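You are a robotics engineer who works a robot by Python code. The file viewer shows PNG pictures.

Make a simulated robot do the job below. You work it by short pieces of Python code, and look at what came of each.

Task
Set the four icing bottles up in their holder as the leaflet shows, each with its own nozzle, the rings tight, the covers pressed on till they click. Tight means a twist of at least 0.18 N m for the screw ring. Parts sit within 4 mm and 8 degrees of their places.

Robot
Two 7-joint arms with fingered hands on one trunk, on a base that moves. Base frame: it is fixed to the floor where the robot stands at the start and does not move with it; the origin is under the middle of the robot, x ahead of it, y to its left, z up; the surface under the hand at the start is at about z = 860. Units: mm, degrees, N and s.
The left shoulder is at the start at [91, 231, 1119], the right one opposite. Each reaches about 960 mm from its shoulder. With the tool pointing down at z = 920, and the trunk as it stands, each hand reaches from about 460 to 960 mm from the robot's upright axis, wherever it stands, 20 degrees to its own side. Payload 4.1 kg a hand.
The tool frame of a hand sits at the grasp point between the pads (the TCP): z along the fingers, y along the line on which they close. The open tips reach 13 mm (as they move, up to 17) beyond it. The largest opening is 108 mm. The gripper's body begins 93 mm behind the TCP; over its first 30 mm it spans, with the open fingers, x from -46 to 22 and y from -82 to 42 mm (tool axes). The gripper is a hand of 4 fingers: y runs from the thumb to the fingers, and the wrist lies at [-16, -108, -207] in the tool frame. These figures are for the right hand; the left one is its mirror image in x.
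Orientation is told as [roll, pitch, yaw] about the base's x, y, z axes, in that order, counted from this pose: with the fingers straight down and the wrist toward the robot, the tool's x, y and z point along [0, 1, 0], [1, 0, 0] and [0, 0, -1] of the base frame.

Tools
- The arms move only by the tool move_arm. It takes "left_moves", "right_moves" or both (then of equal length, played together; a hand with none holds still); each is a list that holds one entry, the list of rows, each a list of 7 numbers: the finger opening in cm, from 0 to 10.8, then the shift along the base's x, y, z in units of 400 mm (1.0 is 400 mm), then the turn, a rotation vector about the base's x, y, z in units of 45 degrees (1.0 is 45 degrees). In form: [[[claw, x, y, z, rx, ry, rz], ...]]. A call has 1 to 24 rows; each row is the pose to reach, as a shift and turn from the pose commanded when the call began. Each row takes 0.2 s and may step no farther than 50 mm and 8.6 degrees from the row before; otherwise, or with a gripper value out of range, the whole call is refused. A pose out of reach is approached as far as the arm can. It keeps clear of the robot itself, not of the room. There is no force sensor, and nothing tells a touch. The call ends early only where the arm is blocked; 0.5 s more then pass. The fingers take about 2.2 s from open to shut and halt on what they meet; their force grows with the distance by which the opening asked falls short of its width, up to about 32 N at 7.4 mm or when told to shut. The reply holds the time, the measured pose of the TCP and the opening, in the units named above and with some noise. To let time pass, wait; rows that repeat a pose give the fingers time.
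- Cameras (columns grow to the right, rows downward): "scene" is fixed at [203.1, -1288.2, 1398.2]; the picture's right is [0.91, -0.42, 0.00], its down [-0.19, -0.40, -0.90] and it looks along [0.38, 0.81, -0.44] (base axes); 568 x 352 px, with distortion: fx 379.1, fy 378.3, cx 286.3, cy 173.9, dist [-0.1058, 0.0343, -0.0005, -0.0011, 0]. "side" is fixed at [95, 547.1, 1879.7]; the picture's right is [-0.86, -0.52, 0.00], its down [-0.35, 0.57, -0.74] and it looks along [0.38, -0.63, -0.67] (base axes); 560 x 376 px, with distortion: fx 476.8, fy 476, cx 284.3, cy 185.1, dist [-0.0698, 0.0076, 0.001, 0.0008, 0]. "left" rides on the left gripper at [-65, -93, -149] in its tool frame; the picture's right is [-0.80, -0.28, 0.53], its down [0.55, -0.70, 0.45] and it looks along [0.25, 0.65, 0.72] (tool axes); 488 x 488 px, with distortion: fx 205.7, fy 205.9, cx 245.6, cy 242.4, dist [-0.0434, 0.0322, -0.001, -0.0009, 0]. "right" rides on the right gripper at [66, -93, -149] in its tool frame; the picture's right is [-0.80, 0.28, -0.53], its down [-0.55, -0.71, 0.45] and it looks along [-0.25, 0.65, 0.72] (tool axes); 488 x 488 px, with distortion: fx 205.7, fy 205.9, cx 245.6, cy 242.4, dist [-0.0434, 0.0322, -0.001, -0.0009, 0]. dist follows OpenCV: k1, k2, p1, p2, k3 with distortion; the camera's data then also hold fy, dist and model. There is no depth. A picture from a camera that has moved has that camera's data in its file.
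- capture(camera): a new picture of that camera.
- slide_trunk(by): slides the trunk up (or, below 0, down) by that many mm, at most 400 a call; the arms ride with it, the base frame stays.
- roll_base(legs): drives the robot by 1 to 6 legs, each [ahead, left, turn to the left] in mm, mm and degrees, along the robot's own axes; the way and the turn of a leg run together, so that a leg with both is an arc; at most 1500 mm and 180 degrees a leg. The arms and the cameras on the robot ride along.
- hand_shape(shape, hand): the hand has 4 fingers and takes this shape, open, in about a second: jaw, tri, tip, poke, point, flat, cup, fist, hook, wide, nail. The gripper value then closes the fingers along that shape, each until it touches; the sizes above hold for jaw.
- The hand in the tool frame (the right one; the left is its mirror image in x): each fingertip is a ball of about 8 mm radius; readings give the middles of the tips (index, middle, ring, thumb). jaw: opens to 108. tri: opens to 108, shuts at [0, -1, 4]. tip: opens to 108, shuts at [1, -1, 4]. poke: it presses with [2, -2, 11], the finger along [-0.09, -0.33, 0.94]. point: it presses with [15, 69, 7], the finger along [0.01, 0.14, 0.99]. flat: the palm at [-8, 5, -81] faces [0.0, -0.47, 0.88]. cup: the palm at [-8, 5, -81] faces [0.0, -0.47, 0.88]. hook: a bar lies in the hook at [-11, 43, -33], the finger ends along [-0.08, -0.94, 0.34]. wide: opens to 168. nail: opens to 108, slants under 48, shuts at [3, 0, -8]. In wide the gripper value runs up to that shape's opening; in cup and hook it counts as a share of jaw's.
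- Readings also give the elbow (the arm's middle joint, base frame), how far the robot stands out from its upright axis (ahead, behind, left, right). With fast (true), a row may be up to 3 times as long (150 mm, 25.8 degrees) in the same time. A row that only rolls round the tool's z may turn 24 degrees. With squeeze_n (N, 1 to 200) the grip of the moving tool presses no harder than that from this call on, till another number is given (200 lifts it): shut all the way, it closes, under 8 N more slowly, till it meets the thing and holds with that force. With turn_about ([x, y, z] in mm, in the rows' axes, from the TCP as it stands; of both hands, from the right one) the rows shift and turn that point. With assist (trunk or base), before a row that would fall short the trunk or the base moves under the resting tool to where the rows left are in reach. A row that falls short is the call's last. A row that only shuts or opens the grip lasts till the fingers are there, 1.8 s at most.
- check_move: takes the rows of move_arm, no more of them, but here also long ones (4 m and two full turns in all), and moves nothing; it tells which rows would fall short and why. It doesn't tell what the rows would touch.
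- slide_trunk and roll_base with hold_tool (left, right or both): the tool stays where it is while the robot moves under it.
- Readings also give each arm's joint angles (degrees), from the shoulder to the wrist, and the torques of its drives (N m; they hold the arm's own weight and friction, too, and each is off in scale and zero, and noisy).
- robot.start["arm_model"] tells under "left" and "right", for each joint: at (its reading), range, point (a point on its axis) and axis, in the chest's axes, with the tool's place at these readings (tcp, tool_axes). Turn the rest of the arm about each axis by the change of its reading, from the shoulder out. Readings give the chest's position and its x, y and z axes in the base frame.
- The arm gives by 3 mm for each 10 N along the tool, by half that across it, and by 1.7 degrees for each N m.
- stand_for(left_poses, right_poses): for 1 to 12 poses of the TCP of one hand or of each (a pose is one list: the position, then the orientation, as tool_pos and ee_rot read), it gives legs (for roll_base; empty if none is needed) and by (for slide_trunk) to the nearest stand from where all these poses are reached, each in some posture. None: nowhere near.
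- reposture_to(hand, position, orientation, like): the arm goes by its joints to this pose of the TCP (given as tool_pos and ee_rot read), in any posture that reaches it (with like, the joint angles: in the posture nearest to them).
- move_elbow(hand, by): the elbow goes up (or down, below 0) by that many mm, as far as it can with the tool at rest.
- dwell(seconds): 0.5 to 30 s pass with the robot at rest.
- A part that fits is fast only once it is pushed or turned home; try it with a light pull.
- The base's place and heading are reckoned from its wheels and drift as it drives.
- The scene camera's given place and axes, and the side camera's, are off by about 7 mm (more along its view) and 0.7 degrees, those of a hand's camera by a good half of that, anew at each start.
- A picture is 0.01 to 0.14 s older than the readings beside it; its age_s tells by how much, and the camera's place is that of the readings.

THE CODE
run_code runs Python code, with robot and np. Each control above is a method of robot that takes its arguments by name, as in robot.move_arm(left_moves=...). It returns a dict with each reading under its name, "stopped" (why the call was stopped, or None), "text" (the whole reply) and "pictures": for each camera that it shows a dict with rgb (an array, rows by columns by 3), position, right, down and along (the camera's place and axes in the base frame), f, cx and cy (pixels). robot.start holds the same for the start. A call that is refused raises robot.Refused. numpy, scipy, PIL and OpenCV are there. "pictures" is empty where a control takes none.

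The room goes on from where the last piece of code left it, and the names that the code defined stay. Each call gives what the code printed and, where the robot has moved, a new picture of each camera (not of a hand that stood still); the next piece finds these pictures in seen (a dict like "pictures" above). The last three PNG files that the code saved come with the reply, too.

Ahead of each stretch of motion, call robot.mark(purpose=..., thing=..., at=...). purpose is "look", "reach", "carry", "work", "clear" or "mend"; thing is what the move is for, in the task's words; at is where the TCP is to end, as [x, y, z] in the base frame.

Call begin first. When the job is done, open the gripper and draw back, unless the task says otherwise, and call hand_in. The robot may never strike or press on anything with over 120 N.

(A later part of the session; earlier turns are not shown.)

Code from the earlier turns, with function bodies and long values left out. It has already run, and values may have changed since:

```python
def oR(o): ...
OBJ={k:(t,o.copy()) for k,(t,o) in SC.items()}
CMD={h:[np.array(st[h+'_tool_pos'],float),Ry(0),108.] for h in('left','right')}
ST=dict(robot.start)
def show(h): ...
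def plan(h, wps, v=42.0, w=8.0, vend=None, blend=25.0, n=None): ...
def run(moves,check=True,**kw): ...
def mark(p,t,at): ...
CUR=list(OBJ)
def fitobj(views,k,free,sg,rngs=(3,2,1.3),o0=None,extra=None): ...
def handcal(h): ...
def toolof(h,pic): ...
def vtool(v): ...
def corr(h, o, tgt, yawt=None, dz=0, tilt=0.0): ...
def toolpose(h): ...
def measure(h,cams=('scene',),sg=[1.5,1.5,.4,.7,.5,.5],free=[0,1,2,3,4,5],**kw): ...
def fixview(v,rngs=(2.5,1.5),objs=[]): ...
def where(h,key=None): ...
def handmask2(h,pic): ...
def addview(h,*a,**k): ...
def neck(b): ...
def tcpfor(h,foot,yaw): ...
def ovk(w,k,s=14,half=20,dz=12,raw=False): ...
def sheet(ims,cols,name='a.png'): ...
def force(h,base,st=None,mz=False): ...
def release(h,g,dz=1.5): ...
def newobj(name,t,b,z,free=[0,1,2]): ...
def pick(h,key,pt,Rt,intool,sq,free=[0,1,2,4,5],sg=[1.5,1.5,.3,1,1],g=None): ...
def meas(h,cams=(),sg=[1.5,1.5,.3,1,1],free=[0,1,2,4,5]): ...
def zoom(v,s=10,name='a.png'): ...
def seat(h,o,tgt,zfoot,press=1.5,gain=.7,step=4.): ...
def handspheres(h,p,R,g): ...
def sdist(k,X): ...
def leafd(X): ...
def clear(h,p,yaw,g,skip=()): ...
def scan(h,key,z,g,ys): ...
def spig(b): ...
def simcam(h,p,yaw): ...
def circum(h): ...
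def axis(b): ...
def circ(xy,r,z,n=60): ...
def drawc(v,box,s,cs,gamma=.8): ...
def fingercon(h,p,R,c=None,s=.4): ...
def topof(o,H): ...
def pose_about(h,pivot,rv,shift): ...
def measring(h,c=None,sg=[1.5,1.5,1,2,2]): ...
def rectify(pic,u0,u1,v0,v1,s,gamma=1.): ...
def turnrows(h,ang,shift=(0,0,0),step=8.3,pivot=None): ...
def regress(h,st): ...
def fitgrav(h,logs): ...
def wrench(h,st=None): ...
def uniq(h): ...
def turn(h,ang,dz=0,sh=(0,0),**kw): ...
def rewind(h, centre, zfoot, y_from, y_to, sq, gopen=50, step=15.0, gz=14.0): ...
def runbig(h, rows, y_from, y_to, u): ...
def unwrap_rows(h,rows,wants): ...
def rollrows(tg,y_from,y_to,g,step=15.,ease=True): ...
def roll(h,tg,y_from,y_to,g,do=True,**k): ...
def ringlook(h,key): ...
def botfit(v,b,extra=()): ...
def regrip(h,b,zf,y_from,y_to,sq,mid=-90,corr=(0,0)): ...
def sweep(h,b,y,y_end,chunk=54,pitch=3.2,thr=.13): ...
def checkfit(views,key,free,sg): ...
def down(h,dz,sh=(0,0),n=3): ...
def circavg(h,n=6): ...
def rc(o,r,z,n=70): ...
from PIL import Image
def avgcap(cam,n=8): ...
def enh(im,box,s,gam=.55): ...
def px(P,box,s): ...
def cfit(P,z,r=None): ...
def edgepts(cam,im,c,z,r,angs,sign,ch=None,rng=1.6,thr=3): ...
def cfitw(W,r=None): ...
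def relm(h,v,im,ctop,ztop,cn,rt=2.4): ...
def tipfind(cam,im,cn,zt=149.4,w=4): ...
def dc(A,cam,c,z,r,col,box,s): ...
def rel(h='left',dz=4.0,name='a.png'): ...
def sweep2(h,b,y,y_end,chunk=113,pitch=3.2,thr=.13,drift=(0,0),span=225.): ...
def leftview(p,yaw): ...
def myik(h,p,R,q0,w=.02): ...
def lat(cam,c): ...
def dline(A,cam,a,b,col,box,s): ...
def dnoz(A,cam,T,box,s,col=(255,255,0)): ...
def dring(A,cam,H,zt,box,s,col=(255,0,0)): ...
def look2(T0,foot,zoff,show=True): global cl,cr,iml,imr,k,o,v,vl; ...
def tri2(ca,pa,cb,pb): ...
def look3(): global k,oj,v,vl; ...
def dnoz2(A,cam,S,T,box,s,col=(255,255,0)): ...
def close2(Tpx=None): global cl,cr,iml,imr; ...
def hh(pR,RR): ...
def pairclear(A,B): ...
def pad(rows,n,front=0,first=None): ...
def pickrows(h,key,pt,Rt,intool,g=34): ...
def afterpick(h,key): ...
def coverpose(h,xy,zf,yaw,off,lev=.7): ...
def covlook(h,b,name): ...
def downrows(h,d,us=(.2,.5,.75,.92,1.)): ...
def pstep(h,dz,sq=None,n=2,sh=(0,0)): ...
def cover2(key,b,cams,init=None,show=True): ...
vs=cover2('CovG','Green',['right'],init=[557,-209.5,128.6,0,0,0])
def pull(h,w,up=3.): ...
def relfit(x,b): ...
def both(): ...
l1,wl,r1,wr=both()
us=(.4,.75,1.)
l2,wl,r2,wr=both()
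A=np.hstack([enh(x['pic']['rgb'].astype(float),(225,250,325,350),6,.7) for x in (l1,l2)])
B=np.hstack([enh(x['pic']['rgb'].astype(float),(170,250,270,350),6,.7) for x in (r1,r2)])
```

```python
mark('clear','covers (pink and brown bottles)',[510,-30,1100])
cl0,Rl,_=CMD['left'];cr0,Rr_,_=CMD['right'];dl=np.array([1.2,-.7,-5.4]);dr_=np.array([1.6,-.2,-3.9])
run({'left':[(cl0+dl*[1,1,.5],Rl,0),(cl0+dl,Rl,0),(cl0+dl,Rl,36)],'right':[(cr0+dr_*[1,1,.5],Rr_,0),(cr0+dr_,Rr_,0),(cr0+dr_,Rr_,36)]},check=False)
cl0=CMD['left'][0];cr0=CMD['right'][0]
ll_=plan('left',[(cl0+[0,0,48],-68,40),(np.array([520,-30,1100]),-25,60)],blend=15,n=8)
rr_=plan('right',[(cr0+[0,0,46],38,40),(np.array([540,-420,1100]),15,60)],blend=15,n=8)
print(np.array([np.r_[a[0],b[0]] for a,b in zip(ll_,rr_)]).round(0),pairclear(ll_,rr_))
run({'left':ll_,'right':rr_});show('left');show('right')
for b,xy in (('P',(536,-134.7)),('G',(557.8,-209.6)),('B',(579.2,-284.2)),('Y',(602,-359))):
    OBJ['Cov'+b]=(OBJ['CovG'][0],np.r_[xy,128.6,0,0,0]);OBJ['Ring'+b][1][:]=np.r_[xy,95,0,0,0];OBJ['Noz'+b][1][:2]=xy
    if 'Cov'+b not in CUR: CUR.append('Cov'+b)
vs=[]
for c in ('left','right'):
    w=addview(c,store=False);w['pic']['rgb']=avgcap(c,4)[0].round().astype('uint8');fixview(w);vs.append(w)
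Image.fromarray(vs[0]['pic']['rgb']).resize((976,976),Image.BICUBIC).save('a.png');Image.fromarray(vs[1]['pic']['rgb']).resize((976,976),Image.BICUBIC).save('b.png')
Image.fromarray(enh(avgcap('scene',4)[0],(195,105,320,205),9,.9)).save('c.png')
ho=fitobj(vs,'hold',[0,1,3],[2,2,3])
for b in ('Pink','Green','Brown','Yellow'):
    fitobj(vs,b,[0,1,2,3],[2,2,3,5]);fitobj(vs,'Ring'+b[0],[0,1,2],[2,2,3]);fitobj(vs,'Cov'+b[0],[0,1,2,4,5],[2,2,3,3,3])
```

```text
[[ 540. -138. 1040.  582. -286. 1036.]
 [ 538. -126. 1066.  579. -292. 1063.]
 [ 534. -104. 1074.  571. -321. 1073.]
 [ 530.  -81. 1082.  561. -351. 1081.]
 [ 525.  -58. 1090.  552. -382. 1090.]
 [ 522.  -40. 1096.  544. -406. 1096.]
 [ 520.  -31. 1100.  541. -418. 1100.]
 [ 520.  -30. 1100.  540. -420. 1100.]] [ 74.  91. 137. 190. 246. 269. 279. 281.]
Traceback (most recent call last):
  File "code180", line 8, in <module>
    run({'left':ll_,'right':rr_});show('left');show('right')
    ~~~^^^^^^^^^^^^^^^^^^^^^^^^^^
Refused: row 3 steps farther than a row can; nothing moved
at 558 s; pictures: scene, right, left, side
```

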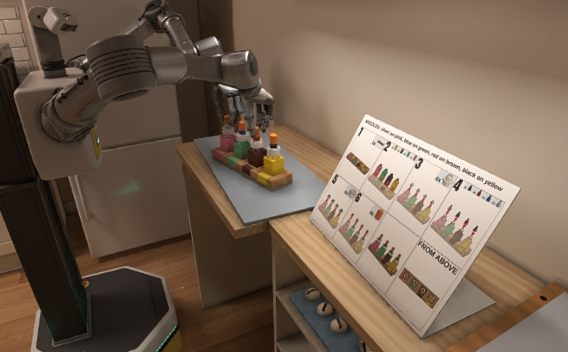

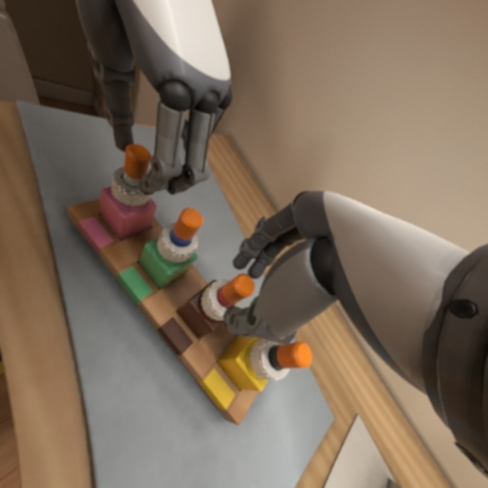

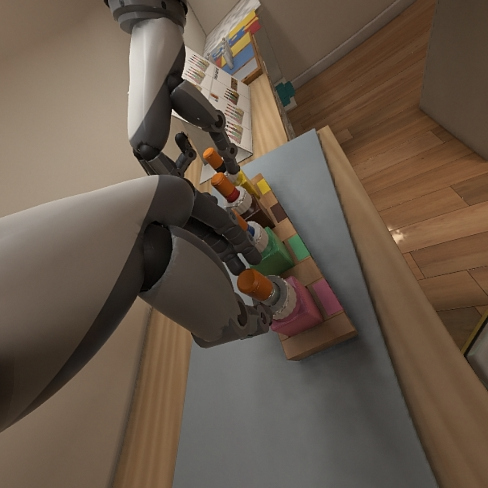

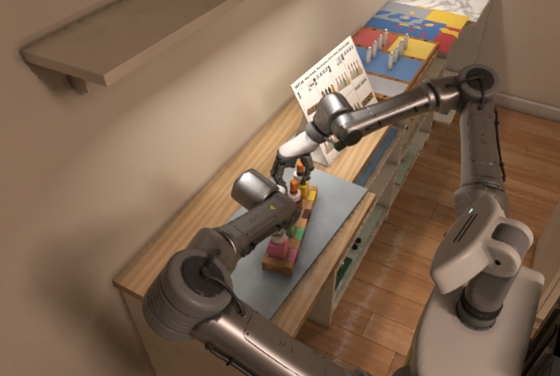

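```python
cl0=CMD['left'][0];cr0=CMD['right'][0];print(cl0,cr0)
ll_=plan('left',[(cl0+[0,0,48],-68,40),(np.array([520,-30,1100]),-30,60)],blend=15,n=10)
rr_=plan('right',[(cr0+[0,0,46],38,40),(np.array([540,-420,1100]),15,60)],blend=15,n=10)
print(np.array([np.r_[a[0],b[0]] for a,b in zip(ll_,rr_)]).round(0),pairclear(ll_,rr_))
run({'left':ll_,'right':rr_});show('left');show('right')
for b,xy in (('P',(536,-134.7)),('G',(557.8,-209.6)),('B',(579.2,-284.2)),('Y',(602,-359))):
    OBJ['Cov'+b]=(OBJ['CovG'][0],np.r_[xy,128.6,0,0,0]);OBJ['Ring'+b][1][:]=np.r_[xy,95,0,0,0];OBJ['Noz'+b][1][:2]=xy
    if 'Cov'+b not in CUR: CUR.append('Cov'+b)
vs=[]
for c in ('left','right'):
    w=addview(c,store=False);w['pic']['rgb']=avgcap(c,4)[0].round().astype('uint8');fixview(w);vs.append(w)
Image.fromarray(vs[0]['pic']['rgb']).resize((976,976),Image.BICUBIC).save('a.png');Image.fromarray(vs[1]['pic']['rgb']).resize((976,976),Image.BICUBIC).save('b.png')
Image.fromarray(enh(avgcap('scene',4)[0],(195,105,320,205),9,.9)).save('c.png')
ho=fitobj(vs,'hold',[0,1,3],[2,2,3])
for b in ('Pink','Green','Brown','Yellow'):
    fitobj(vs,b,[0,1,2,3],[2,2,3,5]);fitobj(vs,'Ring'+b[0],[0,1,2],[2,2,3]);fitobj(vs,'Cov'+b[0],[0,1,2,4,5],[2,2,3,3,3])
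```

```text
[ 540.31 -138.32 1014.06] [ 581.51 -285.66 1017.78]
[[ 540. -138. 1031.  582. -286. 1031.]
 [ 540. -136. 1059.  581. -287. 1055.]
 [ 537. -121. 1068.  577. -301. 1068.]
 [ 534. -103. 1074.  570. -324. 1074.]
 [ 531.  -86. 1080.  563. -346. 1080.]
 [ 527.  -69. 1086.  556. -369. 1086.]
 [ 524.  -52. 1092.  549. -391. 1092.]
 [ 521.  -38. 1097.  543. -410. 1097.]
 [ 520.  -31. 1100.  540. -419. 1100.]
 [ 520.  -30. 1100.  540. -420. 1100.]] [ 74.  77. 103. 140. 179. 220. 263. 281. 289. 291.]
left t 560.9 pos [519.7, -29.1, 1102.3] rot [-0.1, 0.1, -29.8] open 58.8 cmd [ 520.  -30. 1100.] [  0.   0. -30.] 60.0
  tips [[-10.1, 36.6, 4.5], [8.7, 38.1, 3.6], [27.2, -7.1, -59.5], [4.4, -38.0, 2.8]] q [137.9, 52.8, -107.5, 128.5, 87.8, -44.3, 78.9] tq [17.02, 3.77, 5.92, -6.37, -1.05, 0.08, -0.05]
right t 560.9 pos [542.0, -420.2, 1102.1] rot [0.0, -0.3, 14.8] open 57.8 cmd [ 540. -420. 1100.] [ 0.  0. 15.] 60.0
  tips [[10.2, 37.0, 4.2], [-8.8, 36.6, 3.6], [-27.3, -7.3, -60.4], [-3.9, -37.6, 2.0]] q [124.6, 106.3, -106.2, 123.2, 98.9, -60.6, 26.7] tq [10.97, -6.46, 9.79, -3.33, -1.12, 0.78, 0.01]
fit hold [ 563.08 -249.13    0.    -73.52    0.      0.  ] sd [0.07 0.12 0.04] n [313, 276] med [0.25, 0.23]
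fit Pink [ 535.27 -134.23    8.84   13.78    0.      0.  ] sd [0.22 0.19 0.6  0.51] n [70, 36] med [0.18, 0.36]
fit RingP [ 535.62 -134.38   94.66    0.      0.      0.  ] sd [0.18 0.16 0.3 ] n [75, 53] med [0.26, 0.29]
fit CovP [ 535.86 -134.63  128.88    0.      0.26    0.17] sd [0.19 0.2  0.21 0.62 0.61] n [73, 39] med [0.14, 0.24]
fit Green [ 559.06 -210.47    7.79   13.8     0.      0.  ] sd [0.18 0.23 0.51 0.47] n [57, 69] med [0.29, 0.57]
fit RingG [ 558.5  -210.28   94.99    0.      0.      0.  ] sd [0.16 0.18 0.35] n [61, 67] med [0.27, 0.32]
fit CovG [ 558.77 -209.91  128.56    0.      0.39    0.46] sd [0.2  0.24 0.19 0.72 0.65] n [66, 70] med [0.15, 0.28]
fit Brown [ 578.59 -284.75    7.55   18.01    0.      0.  ] sd [0.18 0.22 0.57 0.46] n [44, 68] med [0.25, 0.63]
fit RingB [ 578.9  -284.26   94.82    0.      0.      0.  ] sd [0.19 0.2  0.31] n [65, 68] med [0.21, 0.39]
fit CovB [ 578.7  -283.17  128.34    0.      0.59    0.06] sd [0.25 0.26 0.23 0.79 0.81] n [56, 60] med [0.18, 0.22]
fit Yellow [ 600.72 -358.56    8.52  -74.61    0.      0.  ] sd [0.22 0.22 0.51 0.47] n [37, 79] med [0.21, 0.32]
fit RingY [ 601.67 -359.23   95.32    0.      0.      0.  ] sd [0.26 0.26 0.36] n [52, 67] med [0.16, 0.38]
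fit CovY [ 601.77 -358.31  128.42    0.      0.87    0.19] sd [0.29 0.31 0.25 0.93 0.92] n [52, 60] med [0.17, 0.2]
at 561 s; pictures: scene, right, left, side, a.png, b.png, c.png
```

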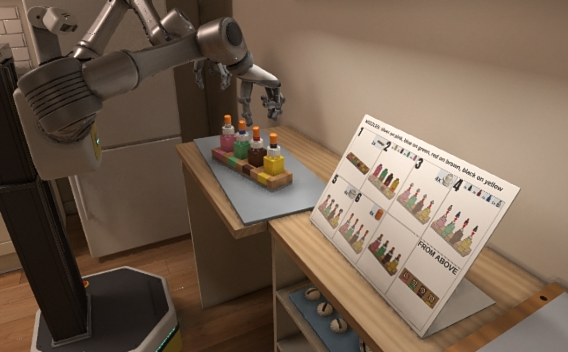

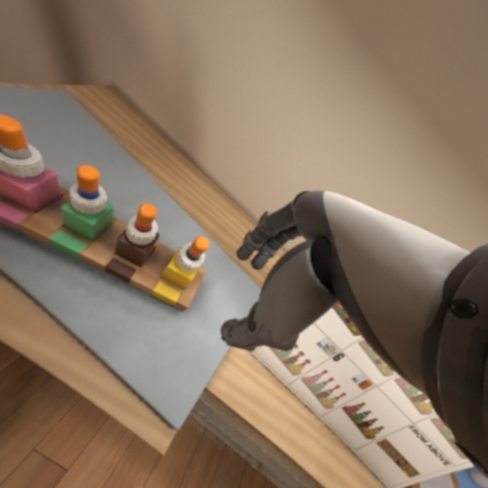

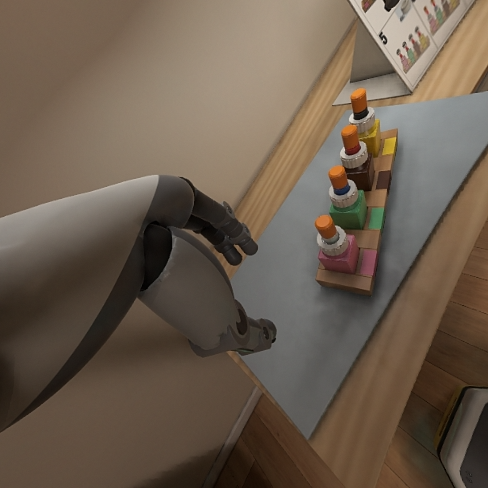

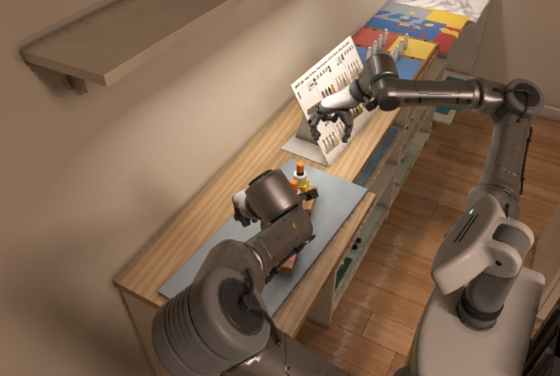

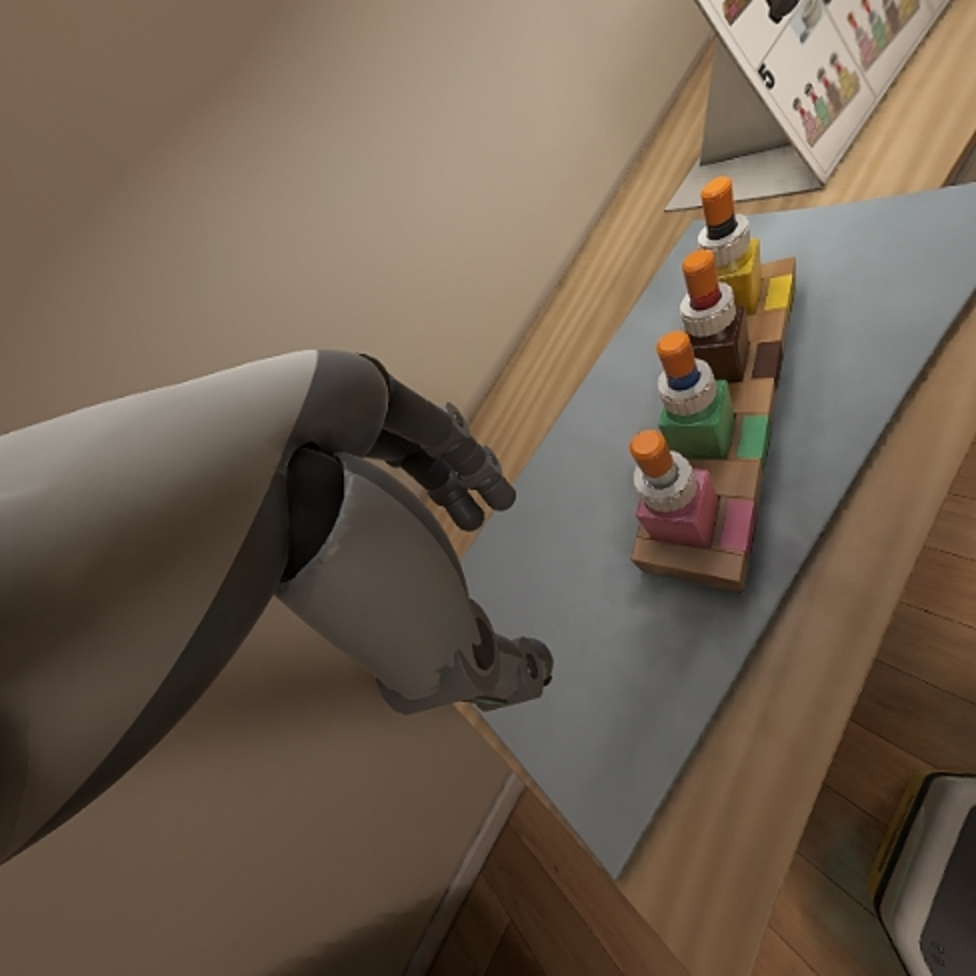

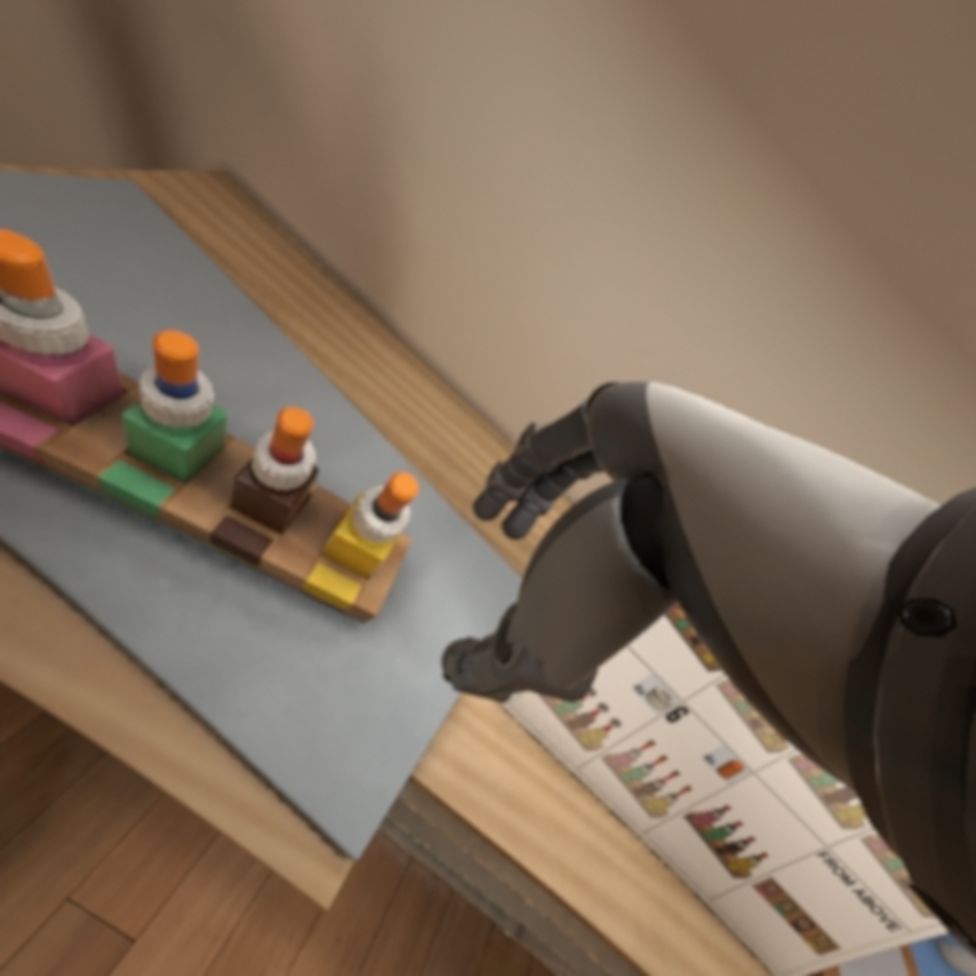

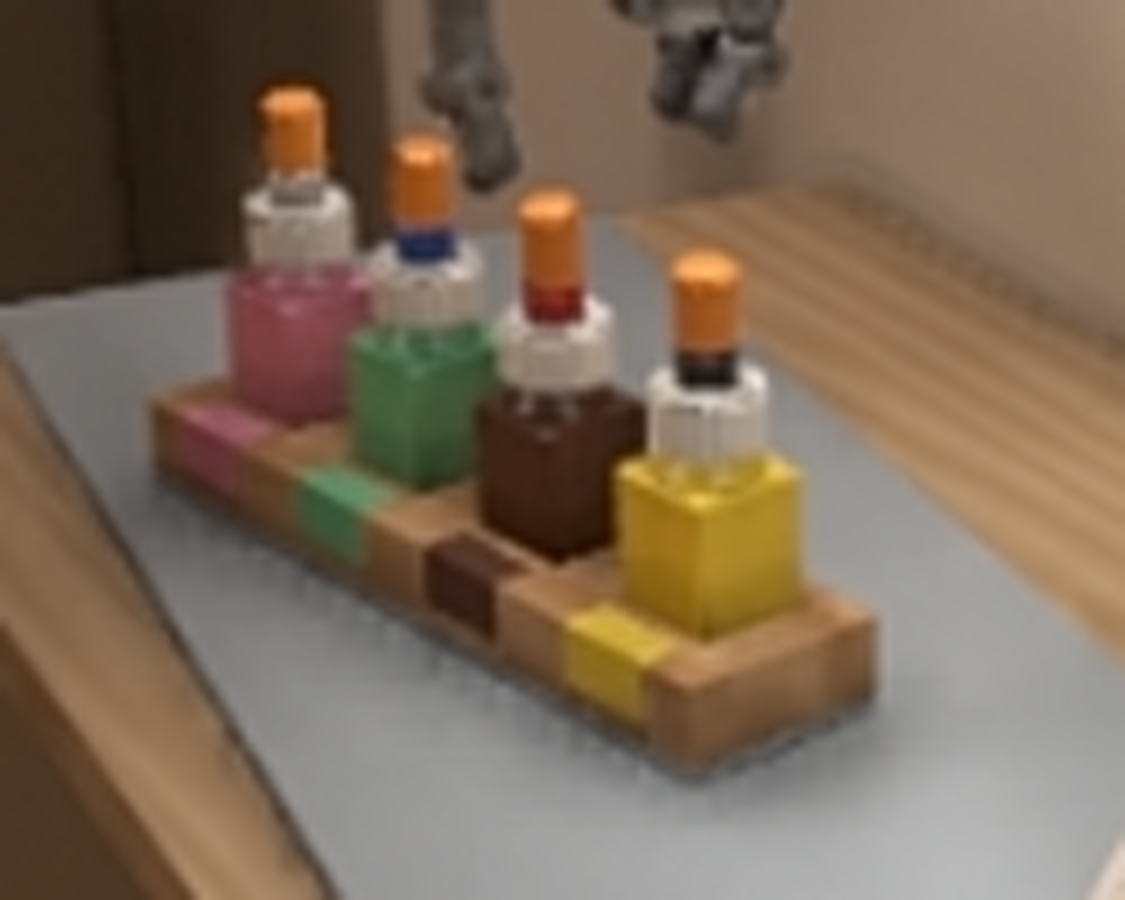

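Request:
hand_in()

```text
Handed in.
```

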